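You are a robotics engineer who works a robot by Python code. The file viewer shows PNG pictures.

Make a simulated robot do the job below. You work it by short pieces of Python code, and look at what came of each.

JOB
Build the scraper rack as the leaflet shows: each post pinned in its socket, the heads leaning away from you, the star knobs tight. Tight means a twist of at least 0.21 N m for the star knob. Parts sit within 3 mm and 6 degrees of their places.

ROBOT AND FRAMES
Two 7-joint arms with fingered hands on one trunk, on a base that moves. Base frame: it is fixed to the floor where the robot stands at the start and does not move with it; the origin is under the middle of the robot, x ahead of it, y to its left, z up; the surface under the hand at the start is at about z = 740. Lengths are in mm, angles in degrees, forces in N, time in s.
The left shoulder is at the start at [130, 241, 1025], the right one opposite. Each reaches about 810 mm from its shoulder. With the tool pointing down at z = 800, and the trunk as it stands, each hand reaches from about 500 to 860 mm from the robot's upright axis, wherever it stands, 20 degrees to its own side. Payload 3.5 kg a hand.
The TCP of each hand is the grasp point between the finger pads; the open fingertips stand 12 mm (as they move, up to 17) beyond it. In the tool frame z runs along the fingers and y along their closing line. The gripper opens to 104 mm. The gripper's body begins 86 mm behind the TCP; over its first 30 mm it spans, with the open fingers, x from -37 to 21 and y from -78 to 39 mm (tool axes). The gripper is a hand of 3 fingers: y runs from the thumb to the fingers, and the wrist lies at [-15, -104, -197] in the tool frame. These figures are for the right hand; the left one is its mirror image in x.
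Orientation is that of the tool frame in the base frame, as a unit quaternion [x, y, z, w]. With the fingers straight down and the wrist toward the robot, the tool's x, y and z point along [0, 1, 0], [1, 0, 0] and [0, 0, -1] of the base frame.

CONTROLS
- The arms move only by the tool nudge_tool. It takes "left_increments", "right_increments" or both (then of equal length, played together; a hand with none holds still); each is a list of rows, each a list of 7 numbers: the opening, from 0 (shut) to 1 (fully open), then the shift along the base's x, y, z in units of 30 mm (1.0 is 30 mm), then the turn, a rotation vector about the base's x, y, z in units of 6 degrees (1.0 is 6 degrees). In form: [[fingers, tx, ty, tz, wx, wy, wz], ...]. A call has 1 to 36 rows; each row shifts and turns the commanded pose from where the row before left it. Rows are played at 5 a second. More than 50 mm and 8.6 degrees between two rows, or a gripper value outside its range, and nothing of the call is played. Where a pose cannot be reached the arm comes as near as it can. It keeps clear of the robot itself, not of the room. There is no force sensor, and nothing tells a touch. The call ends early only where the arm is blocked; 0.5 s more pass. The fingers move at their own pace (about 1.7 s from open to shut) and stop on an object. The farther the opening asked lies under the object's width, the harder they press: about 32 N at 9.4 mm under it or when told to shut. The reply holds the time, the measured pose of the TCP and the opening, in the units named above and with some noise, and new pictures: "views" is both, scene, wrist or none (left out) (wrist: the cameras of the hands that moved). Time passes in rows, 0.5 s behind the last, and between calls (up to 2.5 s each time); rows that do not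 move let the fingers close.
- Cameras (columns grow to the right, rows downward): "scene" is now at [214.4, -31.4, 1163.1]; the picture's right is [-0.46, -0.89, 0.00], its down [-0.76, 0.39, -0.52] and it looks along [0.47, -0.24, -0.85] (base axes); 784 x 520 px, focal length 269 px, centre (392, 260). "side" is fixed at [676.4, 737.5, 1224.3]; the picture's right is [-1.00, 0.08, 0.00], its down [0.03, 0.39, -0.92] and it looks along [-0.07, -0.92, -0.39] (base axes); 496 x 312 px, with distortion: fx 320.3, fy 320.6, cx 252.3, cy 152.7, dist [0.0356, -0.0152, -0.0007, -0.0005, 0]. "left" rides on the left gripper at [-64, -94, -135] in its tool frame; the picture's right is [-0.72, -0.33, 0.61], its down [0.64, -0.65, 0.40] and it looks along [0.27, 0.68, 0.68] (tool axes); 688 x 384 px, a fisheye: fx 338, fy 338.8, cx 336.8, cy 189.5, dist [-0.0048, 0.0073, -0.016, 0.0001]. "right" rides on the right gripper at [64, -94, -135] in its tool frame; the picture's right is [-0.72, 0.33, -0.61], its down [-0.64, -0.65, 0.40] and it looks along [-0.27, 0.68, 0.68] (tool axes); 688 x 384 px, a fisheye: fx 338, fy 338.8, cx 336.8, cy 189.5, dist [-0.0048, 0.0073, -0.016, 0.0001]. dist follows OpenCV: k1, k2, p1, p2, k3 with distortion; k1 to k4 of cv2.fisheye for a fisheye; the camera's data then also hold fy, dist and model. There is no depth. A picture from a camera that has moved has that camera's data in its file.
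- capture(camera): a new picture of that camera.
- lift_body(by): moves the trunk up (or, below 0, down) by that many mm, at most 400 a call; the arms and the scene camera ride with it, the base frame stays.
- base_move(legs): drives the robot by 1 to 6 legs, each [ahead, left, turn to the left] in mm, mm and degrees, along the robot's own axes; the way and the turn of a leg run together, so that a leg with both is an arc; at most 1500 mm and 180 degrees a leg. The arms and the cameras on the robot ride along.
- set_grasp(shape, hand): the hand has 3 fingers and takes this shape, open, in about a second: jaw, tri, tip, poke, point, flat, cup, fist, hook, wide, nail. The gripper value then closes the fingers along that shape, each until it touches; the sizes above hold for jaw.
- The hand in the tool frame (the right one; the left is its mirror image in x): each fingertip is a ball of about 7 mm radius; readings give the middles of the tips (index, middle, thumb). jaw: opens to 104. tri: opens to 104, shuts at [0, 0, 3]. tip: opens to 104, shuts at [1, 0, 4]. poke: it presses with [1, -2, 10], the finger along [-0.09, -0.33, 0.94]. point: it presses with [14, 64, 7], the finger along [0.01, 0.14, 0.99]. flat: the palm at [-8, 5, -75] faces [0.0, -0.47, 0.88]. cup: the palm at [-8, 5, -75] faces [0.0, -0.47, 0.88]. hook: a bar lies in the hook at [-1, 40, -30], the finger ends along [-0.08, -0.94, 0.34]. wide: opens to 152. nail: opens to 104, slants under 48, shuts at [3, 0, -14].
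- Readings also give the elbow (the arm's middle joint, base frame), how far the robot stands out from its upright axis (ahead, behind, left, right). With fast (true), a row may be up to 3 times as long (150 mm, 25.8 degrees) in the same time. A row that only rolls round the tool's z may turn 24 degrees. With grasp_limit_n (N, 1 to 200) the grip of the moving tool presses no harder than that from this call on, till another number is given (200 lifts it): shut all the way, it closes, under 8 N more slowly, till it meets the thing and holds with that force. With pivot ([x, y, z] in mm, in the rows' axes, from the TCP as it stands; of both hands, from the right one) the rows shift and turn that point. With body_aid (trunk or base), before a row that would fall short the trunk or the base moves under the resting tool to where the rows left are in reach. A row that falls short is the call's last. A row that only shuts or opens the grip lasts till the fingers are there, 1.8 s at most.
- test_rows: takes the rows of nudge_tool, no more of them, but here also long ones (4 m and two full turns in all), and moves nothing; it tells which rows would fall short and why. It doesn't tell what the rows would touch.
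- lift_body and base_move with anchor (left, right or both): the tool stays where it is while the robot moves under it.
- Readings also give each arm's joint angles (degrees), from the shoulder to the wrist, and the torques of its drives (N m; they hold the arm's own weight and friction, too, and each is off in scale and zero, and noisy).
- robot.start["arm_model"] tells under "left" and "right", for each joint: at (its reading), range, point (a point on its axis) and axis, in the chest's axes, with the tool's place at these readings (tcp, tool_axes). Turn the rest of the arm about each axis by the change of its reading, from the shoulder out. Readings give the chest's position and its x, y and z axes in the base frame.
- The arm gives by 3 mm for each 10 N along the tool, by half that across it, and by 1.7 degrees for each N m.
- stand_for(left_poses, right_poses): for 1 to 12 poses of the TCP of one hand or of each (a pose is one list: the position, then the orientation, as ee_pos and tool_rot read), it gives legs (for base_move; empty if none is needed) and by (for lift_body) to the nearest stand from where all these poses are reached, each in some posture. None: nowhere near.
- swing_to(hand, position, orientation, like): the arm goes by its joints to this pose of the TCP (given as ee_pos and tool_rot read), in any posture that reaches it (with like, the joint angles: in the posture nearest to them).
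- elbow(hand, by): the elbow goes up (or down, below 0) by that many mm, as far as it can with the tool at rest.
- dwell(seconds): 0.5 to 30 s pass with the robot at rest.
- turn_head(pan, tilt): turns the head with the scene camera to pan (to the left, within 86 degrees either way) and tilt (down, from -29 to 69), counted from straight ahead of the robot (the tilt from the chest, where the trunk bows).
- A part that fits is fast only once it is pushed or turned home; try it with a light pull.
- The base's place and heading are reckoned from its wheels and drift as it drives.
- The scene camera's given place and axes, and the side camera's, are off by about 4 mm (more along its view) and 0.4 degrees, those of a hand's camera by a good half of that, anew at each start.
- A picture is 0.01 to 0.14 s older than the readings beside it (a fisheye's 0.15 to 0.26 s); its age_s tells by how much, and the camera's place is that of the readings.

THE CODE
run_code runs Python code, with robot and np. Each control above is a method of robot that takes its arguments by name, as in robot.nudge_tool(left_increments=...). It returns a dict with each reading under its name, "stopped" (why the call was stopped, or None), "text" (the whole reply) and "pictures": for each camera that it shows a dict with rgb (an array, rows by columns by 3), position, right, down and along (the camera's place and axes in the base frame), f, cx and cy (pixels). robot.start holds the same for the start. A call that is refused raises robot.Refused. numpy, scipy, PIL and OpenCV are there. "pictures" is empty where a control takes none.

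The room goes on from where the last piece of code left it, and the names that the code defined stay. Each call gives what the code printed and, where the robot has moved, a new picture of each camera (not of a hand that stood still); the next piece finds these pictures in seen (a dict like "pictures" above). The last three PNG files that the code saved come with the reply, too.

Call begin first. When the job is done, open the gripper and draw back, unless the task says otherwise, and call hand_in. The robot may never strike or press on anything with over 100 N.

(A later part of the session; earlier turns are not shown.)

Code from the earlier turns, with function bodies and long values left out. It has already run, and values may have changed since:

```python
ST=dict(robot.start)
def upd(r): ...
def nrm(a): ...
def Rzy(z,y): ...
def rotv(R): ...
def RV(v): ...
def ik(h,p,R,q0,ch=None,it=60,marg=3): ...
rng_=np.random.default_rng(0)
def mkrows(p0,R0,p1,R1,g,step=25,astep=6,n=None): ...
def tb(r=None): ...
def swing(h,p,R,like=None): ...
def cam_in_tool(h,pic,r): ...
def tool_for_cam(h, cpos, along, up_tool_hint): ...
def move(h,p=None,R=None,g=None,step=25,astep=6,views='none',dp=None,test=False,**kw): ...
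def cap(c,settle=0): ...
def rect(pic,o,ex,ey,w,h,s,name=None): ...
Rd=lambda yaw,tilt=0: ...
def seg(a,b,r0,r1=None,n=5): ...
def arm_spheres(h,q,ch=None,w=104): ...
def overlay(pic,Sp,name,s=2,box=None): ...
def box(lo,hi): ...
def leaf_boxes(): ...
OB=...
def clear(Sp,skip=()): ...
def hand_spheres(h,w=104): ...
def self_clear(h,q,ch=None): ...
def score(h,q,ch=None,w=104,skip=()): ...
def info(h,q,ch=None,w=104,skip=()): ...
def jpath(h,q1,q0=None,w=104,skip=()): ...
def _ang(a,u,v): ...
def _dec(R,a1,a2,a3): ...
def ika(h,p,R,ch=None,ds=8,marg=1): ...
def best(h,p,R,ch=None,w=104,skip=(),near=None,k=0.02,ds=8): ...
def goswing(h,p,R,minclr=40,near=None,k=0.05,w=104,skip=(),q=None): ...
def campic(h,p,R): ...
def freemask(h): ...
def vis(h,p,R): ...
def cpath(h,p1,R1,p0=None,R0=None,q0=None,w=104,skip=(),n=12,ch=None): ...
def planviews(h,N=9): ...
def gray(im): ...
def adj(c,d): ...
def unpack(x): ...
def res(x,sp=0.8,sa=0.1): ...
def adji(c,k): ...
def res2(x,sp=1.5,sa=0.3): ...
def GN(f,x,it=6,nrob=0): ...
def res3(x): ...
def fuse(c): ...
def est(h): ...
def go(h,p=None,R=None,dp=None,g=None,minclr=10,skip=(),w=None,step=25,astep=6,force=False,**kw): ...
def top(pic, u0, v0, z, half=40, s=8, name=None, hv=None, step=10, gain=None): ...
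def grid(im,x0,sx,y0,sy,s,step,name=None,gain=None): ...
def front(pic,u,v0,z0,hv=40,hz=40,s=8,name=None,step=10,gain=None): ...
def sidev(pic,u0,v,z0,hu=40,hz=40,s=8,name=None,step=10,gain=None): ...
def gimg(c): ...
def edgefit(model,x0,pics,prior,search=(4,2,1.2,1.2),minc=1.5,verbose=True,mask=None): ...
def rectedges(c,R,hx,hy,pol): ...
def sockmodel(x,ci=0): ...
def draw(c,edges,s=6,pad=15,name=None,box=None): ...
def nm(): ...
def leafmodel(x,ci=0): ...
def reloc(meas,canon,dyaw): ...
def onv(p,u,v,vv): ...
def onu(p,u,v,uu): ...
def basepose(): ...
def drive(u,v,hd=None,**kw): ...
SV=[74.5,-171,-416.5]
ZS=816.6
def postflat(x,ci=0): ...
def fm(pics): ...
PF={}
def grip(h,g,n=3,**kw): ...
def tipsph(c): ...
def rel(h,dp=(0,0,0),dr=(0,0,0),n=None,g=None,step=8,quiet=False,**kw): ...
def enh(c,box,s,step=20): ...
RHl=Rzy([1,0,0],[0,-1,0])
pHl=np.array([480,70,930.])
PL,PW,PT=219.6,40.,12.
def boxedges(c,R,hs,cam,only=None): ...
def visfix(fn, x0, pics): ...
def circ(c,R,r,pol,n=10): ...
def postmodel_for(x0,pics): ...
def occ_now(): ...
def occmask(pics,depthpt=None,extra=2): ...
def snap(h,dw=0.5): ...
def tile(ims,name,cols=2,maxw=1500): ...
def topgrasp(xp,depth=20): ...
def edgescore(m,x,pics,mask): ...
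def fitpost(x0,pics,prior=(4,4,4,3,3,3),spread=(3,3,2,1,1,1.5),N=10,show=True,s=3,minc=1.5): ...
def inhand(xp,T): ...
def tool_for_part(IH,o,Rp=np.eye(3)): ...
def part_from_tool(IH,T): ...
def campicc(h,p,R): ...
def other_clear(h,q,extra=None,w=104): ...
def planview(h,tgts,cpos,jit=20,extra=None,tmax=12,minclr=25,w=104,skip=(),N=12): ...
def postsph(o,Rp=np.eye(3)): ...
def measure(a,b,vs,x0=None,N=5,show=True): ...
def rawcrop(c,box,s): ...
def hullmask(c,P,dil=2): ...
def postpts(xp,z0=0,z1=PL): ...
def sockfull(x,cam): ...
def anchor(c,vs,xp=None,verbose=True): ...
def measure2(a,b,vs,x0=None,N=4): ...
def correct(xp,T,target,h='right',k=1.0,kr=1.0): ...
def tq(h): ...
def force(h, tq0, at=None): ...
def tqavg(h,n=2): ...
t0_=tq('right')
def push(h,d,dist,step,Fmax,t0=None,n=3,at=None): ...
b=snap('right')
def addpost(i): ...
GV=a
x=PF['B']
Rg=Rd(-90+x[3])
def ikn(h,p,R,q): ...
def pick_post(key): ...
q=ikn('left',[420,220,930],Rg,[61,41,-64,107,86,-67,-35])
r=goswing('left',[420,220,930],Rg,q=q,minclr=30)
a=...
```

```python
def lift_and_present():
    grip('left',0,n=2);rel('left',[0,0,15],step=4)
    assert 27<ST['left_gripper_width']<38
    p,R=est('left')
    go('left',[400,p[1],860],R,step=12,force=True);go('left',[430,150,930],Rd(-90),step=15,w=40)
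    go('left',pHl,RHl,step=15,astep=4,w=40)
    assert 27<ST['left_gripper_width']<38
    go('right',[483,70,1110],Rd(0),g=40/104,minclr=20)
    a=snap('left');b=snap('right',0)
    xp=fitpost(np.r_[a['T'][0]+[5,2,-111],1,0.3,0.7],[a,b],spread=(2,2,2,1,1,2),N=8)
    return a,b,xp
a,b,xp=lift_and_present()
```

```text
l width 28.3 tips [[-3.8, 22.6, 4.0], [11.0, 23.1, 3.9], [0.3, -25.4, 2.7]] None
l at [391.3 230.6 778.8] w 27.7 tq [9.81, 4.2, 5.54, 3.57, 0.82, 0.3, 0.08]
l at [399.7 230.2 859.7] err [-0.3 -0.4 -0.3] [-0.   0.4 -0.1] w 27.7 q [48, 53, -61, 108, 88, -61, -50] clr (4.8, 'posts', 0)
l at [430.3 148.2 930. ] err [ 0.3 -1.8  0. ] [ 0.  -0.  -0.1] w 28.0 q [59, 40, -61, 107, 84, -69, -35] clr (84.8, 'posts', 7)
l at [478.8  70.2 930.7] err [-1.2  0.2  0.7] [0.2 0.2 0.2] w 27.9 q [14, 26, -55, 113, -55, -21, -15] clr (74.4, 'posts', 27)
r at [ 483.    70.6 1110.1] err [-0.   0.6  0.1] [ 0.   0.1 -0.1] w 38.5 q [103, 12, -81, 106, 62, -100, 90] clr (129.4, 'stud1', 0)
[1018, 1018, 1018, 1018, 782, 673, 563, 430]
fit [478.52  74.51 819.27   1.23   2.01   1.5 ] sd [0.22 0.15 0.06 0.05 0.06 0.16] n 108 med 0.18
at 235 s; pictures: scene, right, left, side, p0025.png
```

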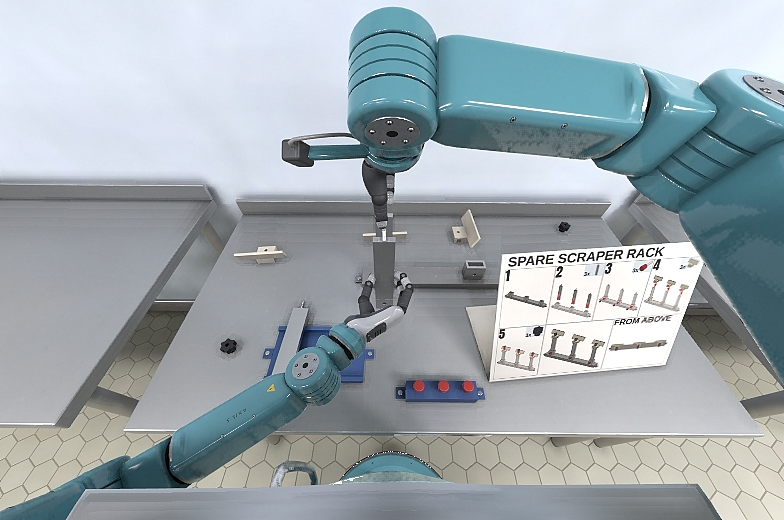

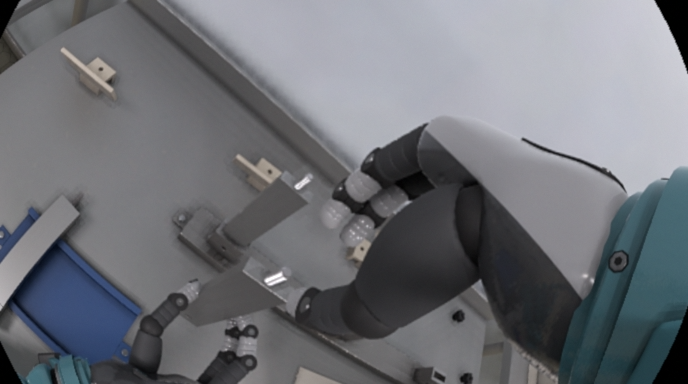

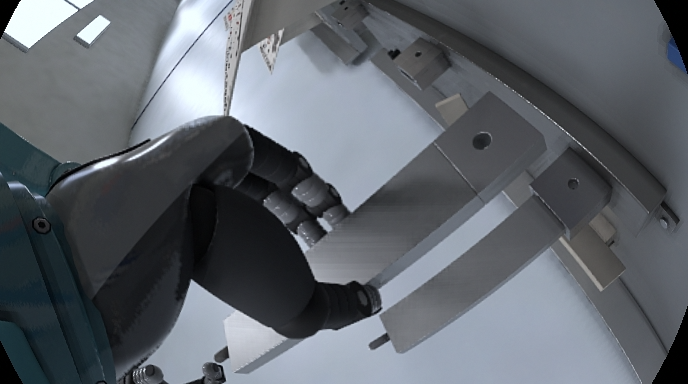

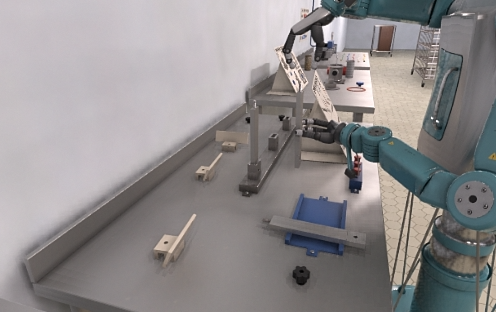

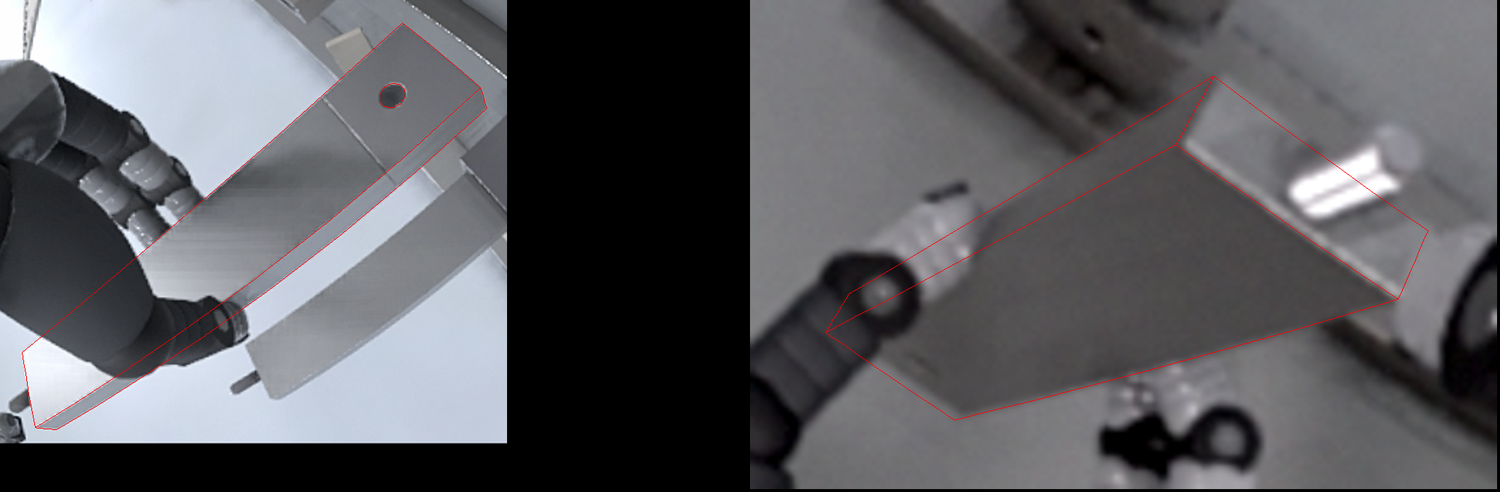

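```python
def topgrasp(xp,depth=20):
    Rp=RV(xp[3:6]);return xp[:3]+Rp@[1.3,1,PL-depth],Rzy(-Rp[:,2],Rp[:,0])
def handover(xp,b):
    pg,Rg=topgrasp(xp);p,R=b['T']
    rel('right',pg+[0,0,45]-p,rotv(Rg@R.T));rel('right',[0,0,-45],step=6)
    b=snap('right');rel('right',pg-b['T'][0])
    grip('right',0,n=2);upd(robot.dwell(seconds=.6));w=ST['right_gripper_width'];print(w,ST['right_fingertips'])
    assert 1<w<12
    grip('left',70/104,n=3)
    rel('left',[-35,0,0],step=8);go('left',[450,200,920],RV([0,0,-20])@RHl,g=1,w=70)
    a=snap('left');b=snap('right',0)
    x0=xp+[-2,-3,-1.5,-1,0,-1]
    xp=fitpost(x0,[a,b]);print(inhand(xp,b['T']),b['w'])
    return a,b,xp
a,b,xp=handover(xp,b);IH=inhand(xp,b['T'])
```

```text
r at [ 488.    71.4 1063.8] w 38.5 tq [12.78, 0.52, 5.49, 0.0, -0.65, 0.05, 0.04]
r at [ 488.4   70.  1020.6] w 38.5 tq [12.51, -0.92, 5.7, -0.44, -0.61, 0.13, 0.06]
r at [ 486.9   70.8 1019.6] w 38.5 tq [12.61, -0.5, 5.15, 0.38, -0.67, 0.0, 0.14]
r width 5.1 tips [[5.9, 9.6, 4.2], [-10.4, 11.4, 3.2], [1.3, -11.0, 2.6]] None
5.1 [[7.2, 10.2, 3.0], [-10.4, 11.4, 3.2], [1.3, -11.0, 2.6]]
l width 68.2 tips [[-6.3, 42.6, 4.2], [11.7, 42.0, 3.9], [-0.2, -43.6, 2.3]] None
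l at [444.8  71.  931. ] w 68.2 tq [3.37, -0.86, 1.9, 5.56, -0.36, 0.36, 0.11]
l at [450.7 199.4 920.5] err [ 0.7 -0.6  0.5] [-0.1 -0.3 -0.2] w 103.6 q [-6, 36, -16, 110, -54, 34, -8] clr (59.1, 'posts', 27)
[770, 762, 762, 762, 762, 762, 762, 762, 661, 428]
fit [477.12  69.67 817.14  -0.31   3.3    1.6 ] sd [0.08 0.1  0.08 0.04 0.05 0.15] n 95 med 0.19
(array([ -5.4 ,  -2.77, 200.59]), array([[-0.  ,  1.  ,  0.03],
       [ 1.  , -0.  ,  0.02],
       [ 0.02,  0.03, -1.  ]])) 5.0
at 248 s; pictures: scene, right, left, side, p0026.png
```

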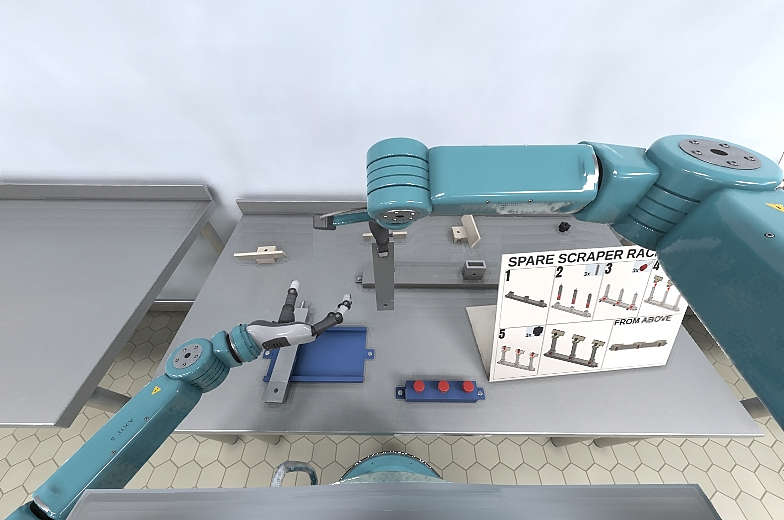

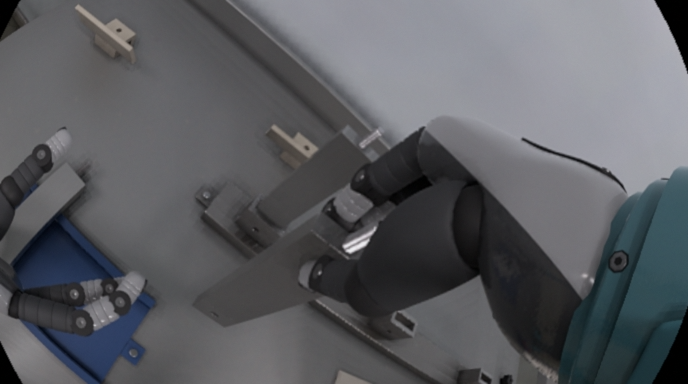

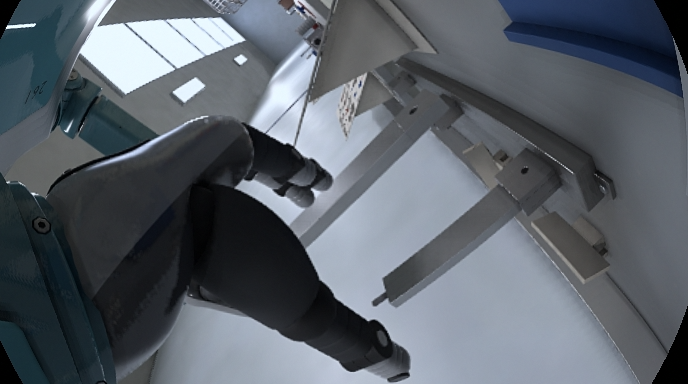

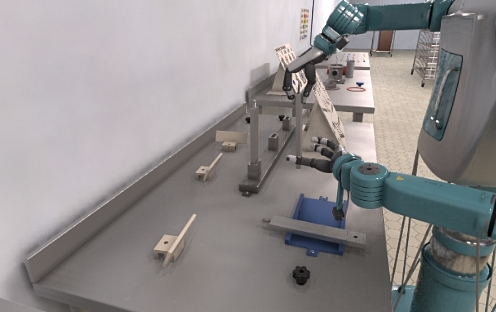

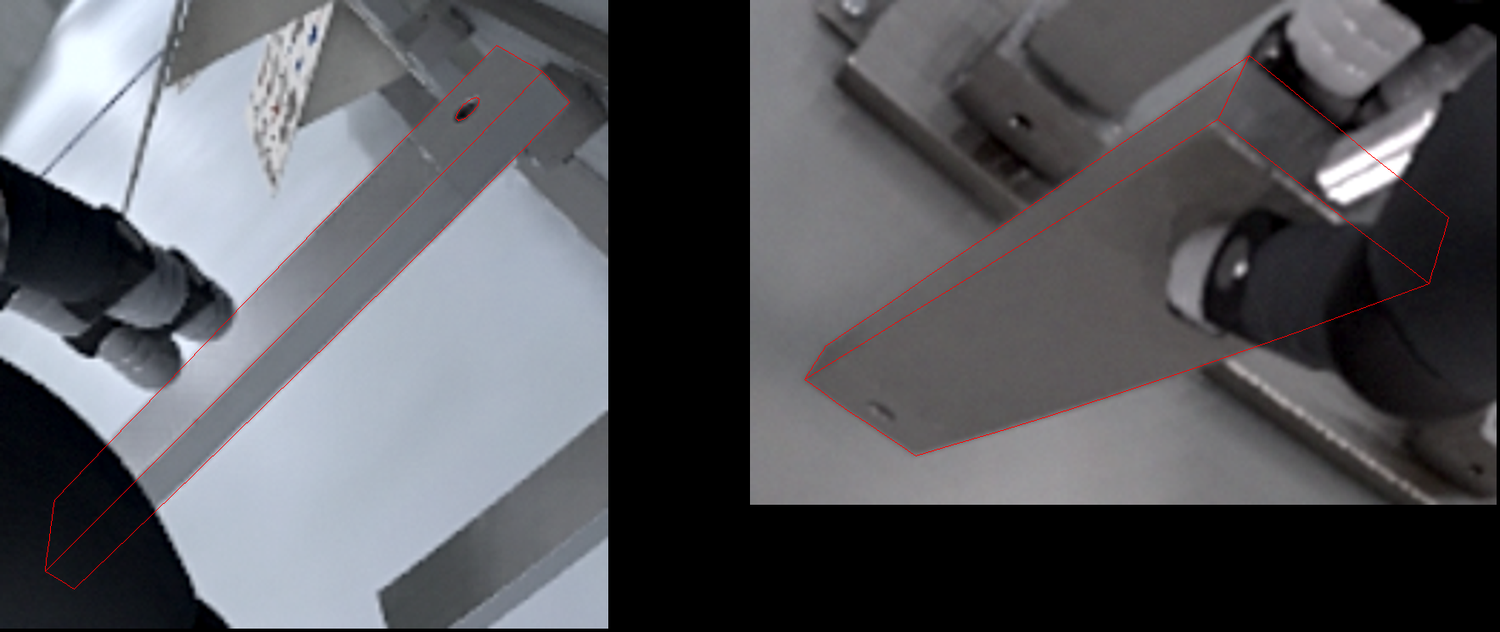

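```python
def carry(IH,foots,step=15):
    for o in foots:
        pT,RT=tool_for_part(IH,o)
        p0=part_from_tool(IH,est('right'))[:3]
        cl=min((clear(np.array(seg(p0+(np.array(o)-p0)*t+[0,0,21],p0+(np.array(o)-p0)*t+[0,0,230],21,21,10))) for t in np.linspace(0,1,10)),key=lambda x:x[0])
        print('post clr',cl)
        assert cl[0]>2
        go('right',pT,RT,w=12,step=step)
carry(IH,[[520,-20,845],[615,-70,845],[615,-416.5,845],[615,-416.5,826]])
print(ST['right_gripper_width'])
vw=planview('left',[[615,-416.5,816],[615,-416.5,870]],[595,-30,880],jit=30,extra=postsph([615,-416.5,826]),tmax=30)
```

```text
post clr (77.2, 'table', 0)
r at [ 518.2  -19.7 1045.3] err [-0.1 -0.1 -0.4] [-0.1 -0.   0.3] w 5.0 q [96, 31, -88, 114, 53, -87, 84] clr (78.4, 'stud1', 3)
post clr (69.1, 'sock2', 0)
r at [ 613.2  -69.4 1045.9] err [-0.2  0.2  0.2] [-0.   0.  -0.1] w 5.0 q [95, 32, -86, 94, 56, -75, 66] clr (103.1, 'post1', 0)
post clr (29.0, 'sock3', 0)
r at [ 613.7 -415.3 1045.7] err [0.4 0.8 0. ] [ 0.1 -0.  -0.1] w 5.1 q [93, 67, -82, 75, 82, -57, 11] clr (85.8, 'leaf', 14)
post clr (10.0, 'sock3', 0)
r at [ 613.4 -415.9 1026.2] err [ 0.   0.2 -0.5] [-0.1  0.  -0.1] w 5.1 q [90, 67, -83, 75, 82, -53, 11] clr (76.6, 'leaf', 16)
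5.1
223 view [ 576. -168.  985.] [ 0.61 -0.72  0.32] [-0.6  -0.69 -0.41] {'q': array([ 48.9 , -14.98, -39.09,  42.  , -68.01,  46.41, -39.4 ]), 'clr': (21.3, 'leaf', 10), 'm': 8, 'err': np.float64(0.1), 'self': 19} other 188
at 258 s; pictures: scene, right, side
```

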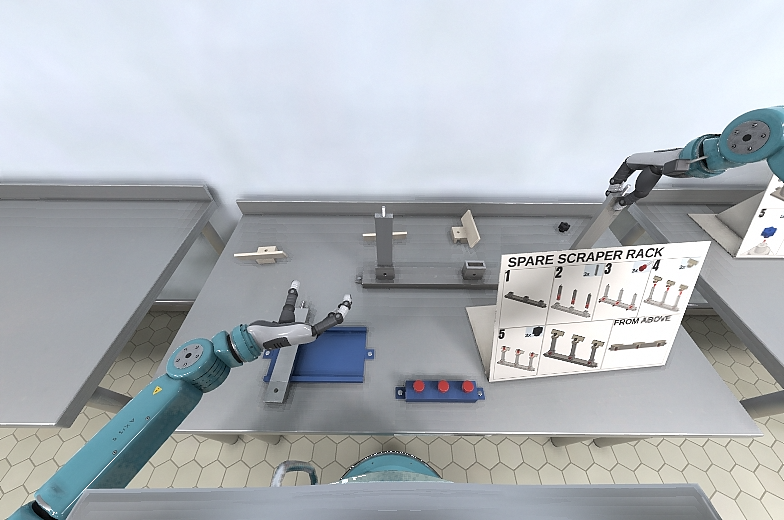

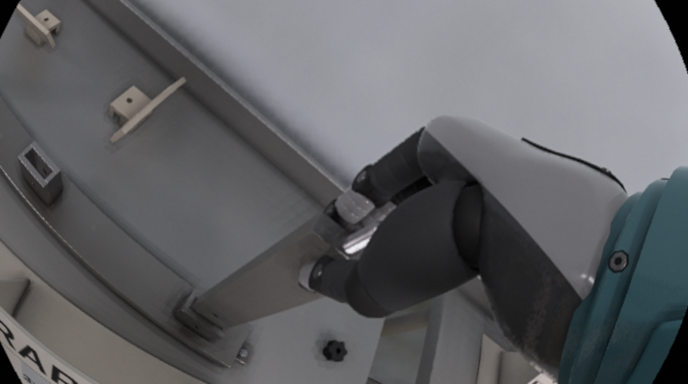

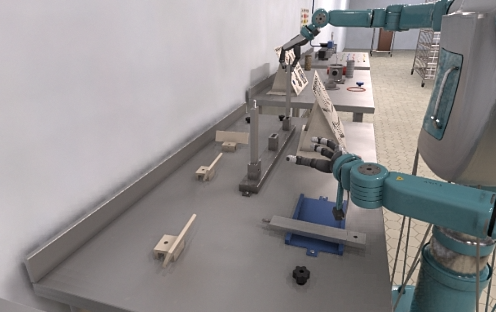

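```python
grip('left',0.3,n=2)
pv=vw[0]+[0,15,0]
c=cpath('left',[480,20,950],vw[1],w=31);print(c);print(cpath('left',pv,vw[1],np.array([480,20,950.]),vw[1],c['q'],w=31))
c=cpath('left',pv,vw[1],w=31);print(c)
if c['clr'][0]>25:
    go('left',pv,vw[1],step=15,astep=4)
    a=snap('left');b=snap('right',0);xp=measure2(a,b,-416.5)
```

```text
l width 28.2 tips [[-6.3, 21.4, 3.6], [11.1, 23.5, 3.5], [0.7, -22.8, 3.3]] None
{'q': array([ 21.95,  18.34, -35.22,  90.5 , -68.41,  49.79, -27.68]), 'clr': (58.6, 'posts', 27), 'm': 35, 'err': np.float64(0.0), 'self': 98}
{'q': array([ 47.06, -12.62, -38.14,  46.46, -70.39,  47.24, -36.63]), 'clr': (12.4, 'post1', 27), 'm': 10, 'err': np.float64(0.1), 'self': 19}
{'q': array([ 47.5 , -12.11, -39.65,  46.42, -68.55,  46.59, -37.  ]), 'clr': (16.2, 'post1', 27), 'm': 11, 'err': np.float64(0.1), 'self': 21}
at 260 s; pictures: scene, left, side
```

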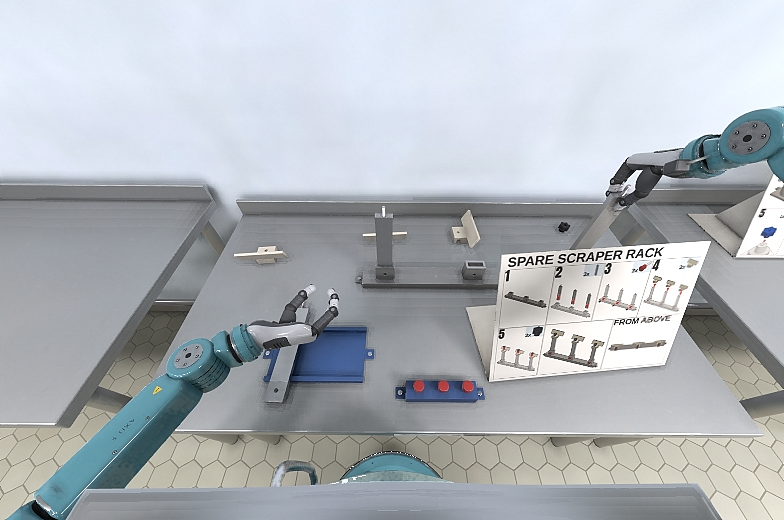

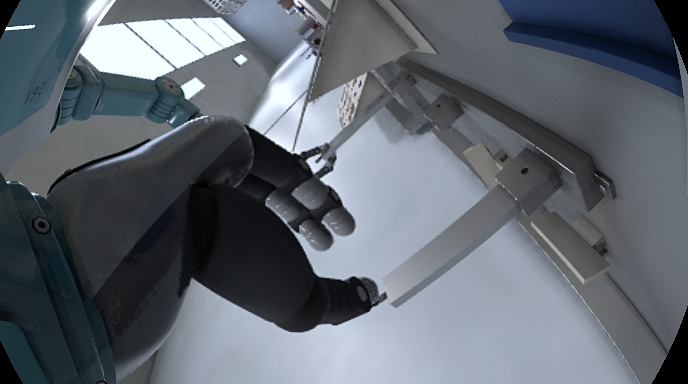

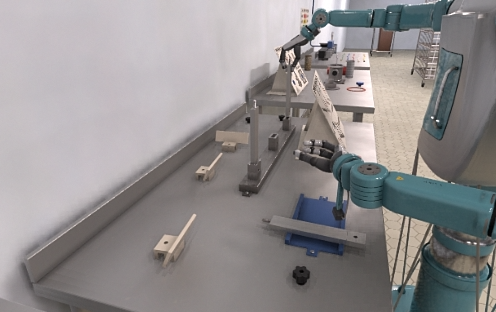

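```python
res_=[]
for du in(-35,-20,-5):
    for dv in(-10,10,30):
        for dz in(-30,0):
            pv=vw[0]+[du,dv,dz];c=cpath('left',pv,vw[1],w=31,n=10);res_.append((c['clr'][0],pv,c))
res_.sort(key=lambda t:-t[0])
for t in res_[:4]:print(t)
```

```text
(31.4, array([ 570.86, -178.16,  955.44]), {'q': array([ 50.71, -20.03, -34.8 ,  28.12, -64.93,  49.9 , -51.19]), 'clr': (31.4, 'post1', 27), 'm': 3, 'err': np.float64(0.2), 'self': 8})
(30.9, array([ 555.86, -158.16,  955.44]), {'q': array([ 43.46, -12.95, -39.28,  45.75, -68.44,  46.56, -41.73]), 'clr': (30.9, 'leaf', 12), 'm': 10, 'err': np.float64(0.1), 'self': 9})
(24.6, array([ 540.86, -138.16,  955.44]), {'q': array([ 39.  ,  -7.44, -41.49,  57.1 , -70.47,  44.75, -36.04]), 'clr': (24.6, 'leaf', 10), 'm': 16, 'err': np.float64(0.1), 'self': 10})
(23.2, array([ 555.86, -138.16,  955.44]), {'q': array([ 41.84,  -9.31, -39.78,  51.01, -68.84,  46.91, -38.99]), 'clr': (23.2, 'post1', 27), 'm': 14, 'err': np.float64(0.2), 'self': 13})
at 260 s; pictures: none, as the robot has not moved
```

```python
pv=np.array([556,-156,957.]);Rv=vw[1]
print(move('left',pv,Rv,test=True))
p0,R0=est('left')
go('left',p0+(pv-p0)*.6,RV(rotv(Rv@R0.T)*.6)@R0,step=15,astep=4);print(info('left',ST['left_joint angles'],w=31))
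go('left',pv,Rv,step=12,astep=4);print(info('left',ST['left_joint angles'],w=31))
a=snap('left');b=snap('right',0);xp=measure2(a,b,-416.5)
```

```text
every row is in reach
left fingertips at the last pose, as now bent (base frame): [[436.0, -379.0, 944.0], [427.0, -377.0, 958.0], [470.0, -359.0, 967.0]]
l at [512.1 -14.3 942.3] err [-2.1 -0.5  0.1] [-0.3  0.2  0.1] w 30.2 q [23, 13, -40, 87, -70, 35, -17] clr (58.4, 'posts', 27)
q=[23, 13, -40, 87, -70, 35, -17] m=36 hand=(88.3, 'post1', 14) arm=(122.6, 'posts', 13) self=72 el=[180. 344. 950.]
l at [ 555.2 -154.1  956.9] err [-0.8  1.9 -0.1] [-0.1 -0.2  0.1] w 30.2 q [45, -10, -44, 47, -62, 44, -42] clr (30.6, 'leaf', 12)
q=[45, -10, -44, 47, -62, 44, -42] m=13 hand=(31.1, 'leaf', 12) arm=(74.1, 'post1', 14) self=16 el=[ 270.  222. 1010.]
left socket seen off by [-0.32  0.15 -0.97] [286, 285, 286, 285, 286, 286]
right socket seen off by [-3.8  -1.32 -0.85] [162, 184, 161, 162, 180, 180]
pred [ 613.94 -417.62  825.88   -0.06   -0.02   -0.2 ]
[754, 753, 735, 666]
fit [ 615.8  -417.28  826.32   -1.08   -1.41   -0.62] sd [0.11 0.14 0.22 0.06 0.07 0.22] n 69 med 0.26
at 267 s; pictures: scene, left, side, p0027.png
```

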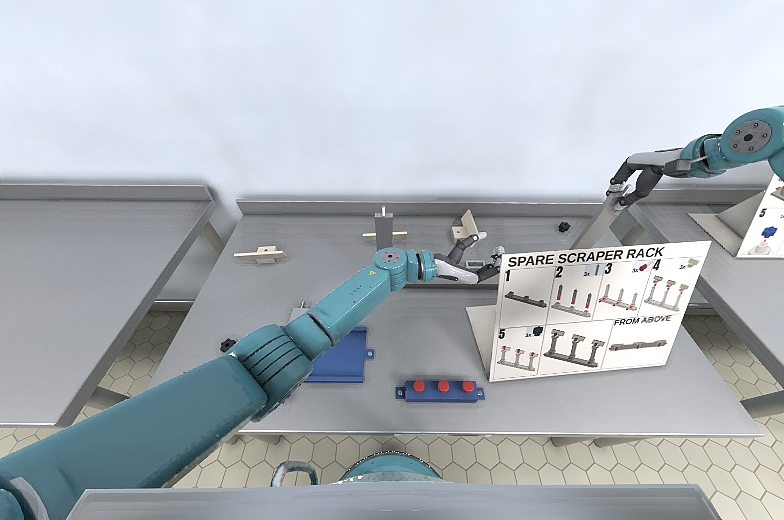

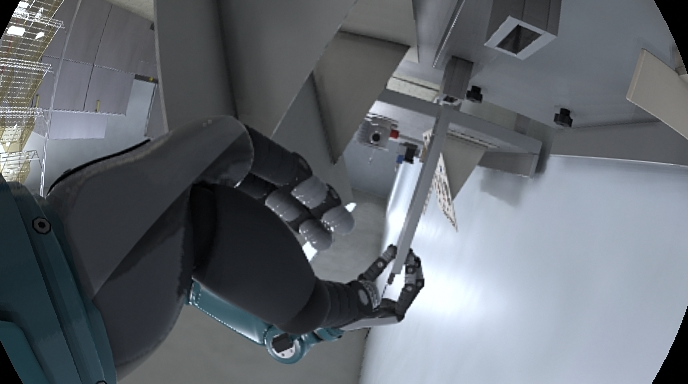

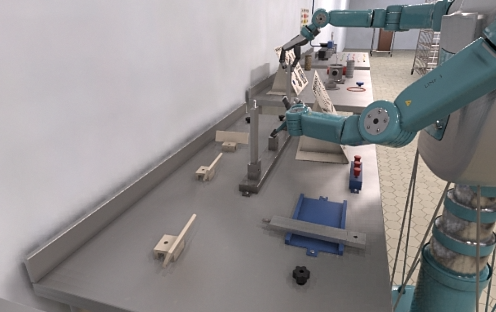

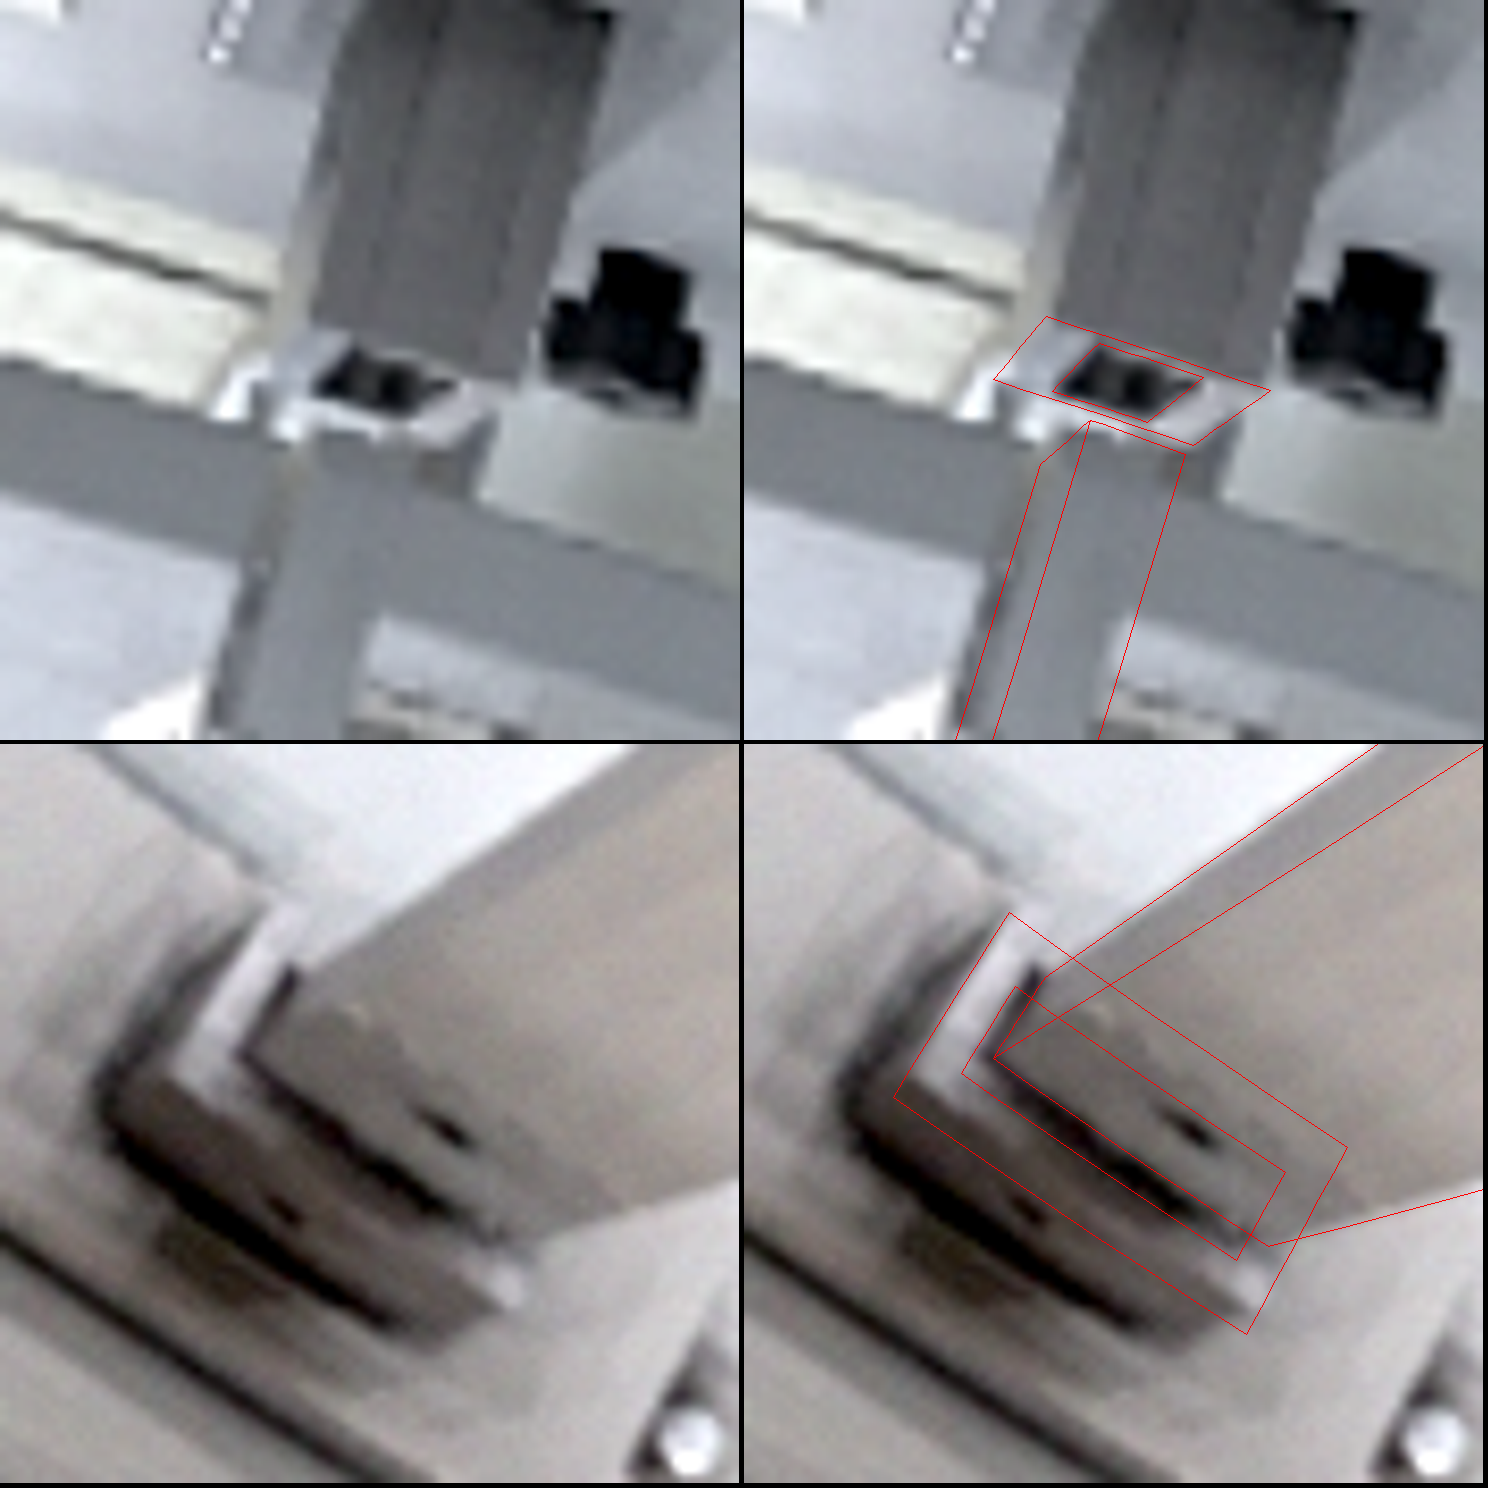

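```python
def anchor(c,vs,xp=None,verbose=True,lim=2.3):
    om=occmask([c]);pm=np.zeros(c['rgb'].shape[:2],np.uint8)
    if xp is not None:
        for z in np.arange(0,120,20):pm|=hullmask(c,postpts(xp,max(z,ZS-xp[2]),max(z+20,ZS-xp[2]+1)),1)
    mask=lambda ci,u:om(0,u) and not pm[int(u[1]),int(u[0])]
    s0=np.array([615,vs,ZS]);m=lambda x,ci:sockfull(x,c['position']);bs=[];r=nrm(s0-c['position'])
    for k in range(6):
        x0=s0+(rng_.normal(size=3)*.7 if k else 0)
        try:x=edgefit(m,x0,[c],[1,1,1],search=(2,1.5,1.2),mask=mask,verbose=False)
        except Exception:continue
        d=x-s0;d-=r*(d@r)
        if np.linalg.norm(d)<lim:bs.append((edgescore(m,x,[c],mask),d))
    d=max(bs,key=lambda t:t[0])[1] if bs else np.zeros(3)
    if verbose:print(c['hand'],'socket seen off by',d,[(int(t[0]),t[1].round(1).tolist()) for t in bs])
    q=dict(c);q['position']=c['position']-d;q['d']=d
    if 'T' in c:q['T']=(c['T'][0]-d,c['T'][1])
    return q
xp=measure2(a,b,-416.5)
```

```text
left socket seen off by [-0.3   0.13 -0.87] [(305, [-0.3, 0.1, -0.9]), (305, [-0.3, 0.1, -0.9]), (305, [-0.3, 0.1, -0.9]), (307, [-0.3, 0.1, -0.9]), (306, [-0.3, 0.1, -0.9]), (305, [-0.3, 0.1, -0.9])]
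right socket seen off by [-0.82 -1.46  0.02] [(233, [-0.8, -1.4, 0.0]), (234, [-0.8, -1.4, 0.0]), (233, [-0.8, -1.4, 0.0]), (233, [-0.8, -1.4, -0.0]), (240, [-0.8, -1.5, 0.0])]
pred [ 613.94 -417.62  825.88   -0.06   -0.02   -0.2 ]
[835, 827, 827, 643]
fit [ 612.46 -416.91  826.86   -0.37    0.2    -1.2 ] sd [0.08 0.11 0.14 0.04 0.05 0.16] n 96 med 0.23
at 267 s; pictures: p0028.png
```

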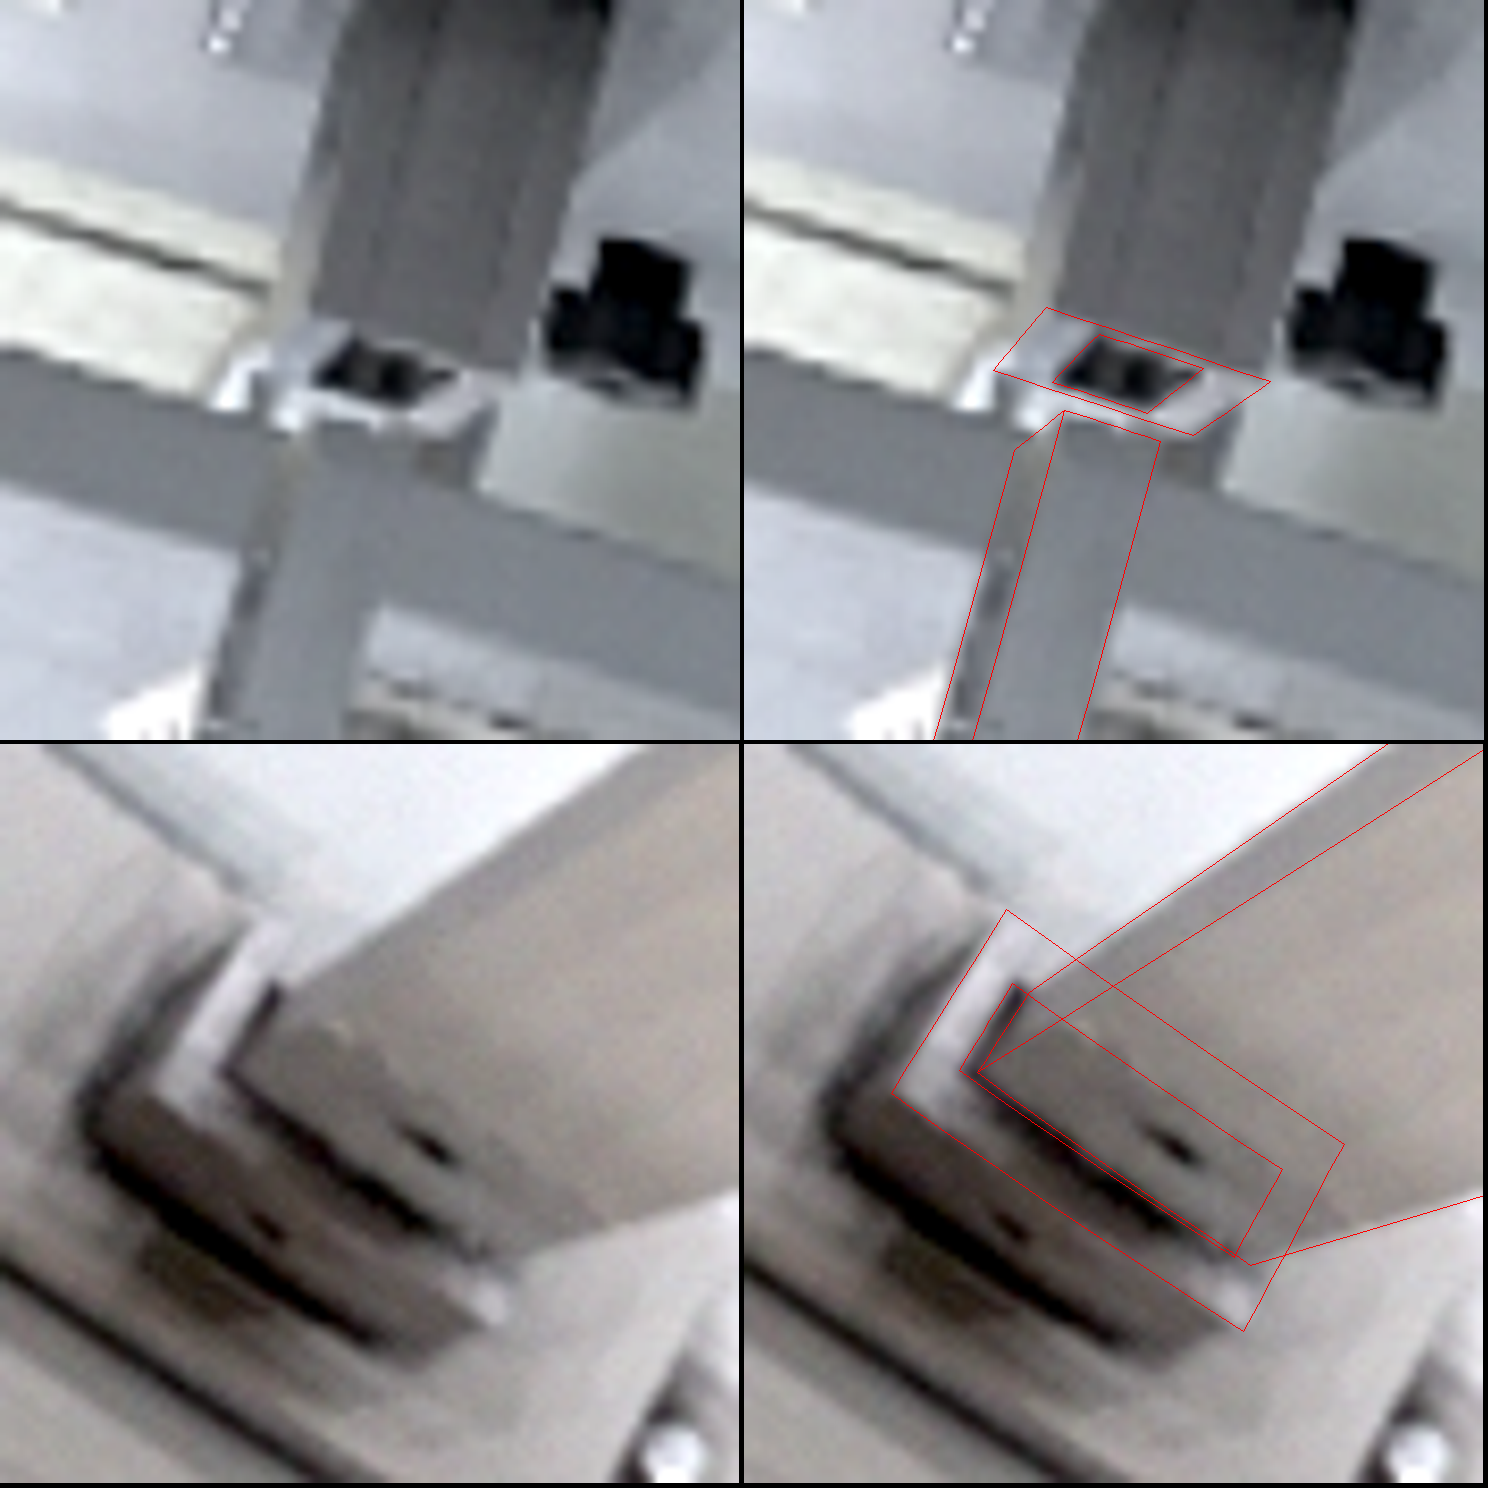

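```python
B=anchor(b,-416.5,xp,False);IH=inhand(xp,B['T'])
correct(xp,B['T'],[615,-416.5,820],kr=.6)
a=snap('left');b=snap('right',0);xp=measure2(a,b,-416.5,np.r_[615,-416.5,820,xp[3:6]*.4])
```

```text
r at [ 615.8 -416.4 1019.1] w 4.5 tq [12.74, 1.14, 7.29, 0.18, -0.05, 0.99, 0.11]
left socket seen off by [-0.25  0.22 -1.32] [(265, [-0.2, 0.2, -1.3]), (265, [-0.3, 0.2, -1.3]), (266, [-0.2, 0.2, -1.3]), (266, [-0.2, 0.2, -1.3]), (266, [-0.2, 0.2, -1.3]), (264, [-0.3, 0.2, -1.3])]
right socket seen off by [-1.3  -0.76 -0.23] [(207, [-1.5, -0.6, -0.3]), (212, [-0.8, 1.5, -0.5]), (218, [-1.3, -0.8, -0.2]), (189, [-1.7, -0.6, -0.4]), (207, [-1.5, -0.6, -0.3]), (218, [-1.3, -0.8, -0.2])]
pred [ 615.   -416.5   820.     -0.15    0.08   -0.48]
[834, 829, 828, 826]
fit [ 614.74 -411.34  820.47    1.27    0.46    0.72] sd [0.09 0.12 0.15 0.04 0.05 0.17] n 93 med 0.23
at 269 s; pictures: scene, right, side, p0029.png
```

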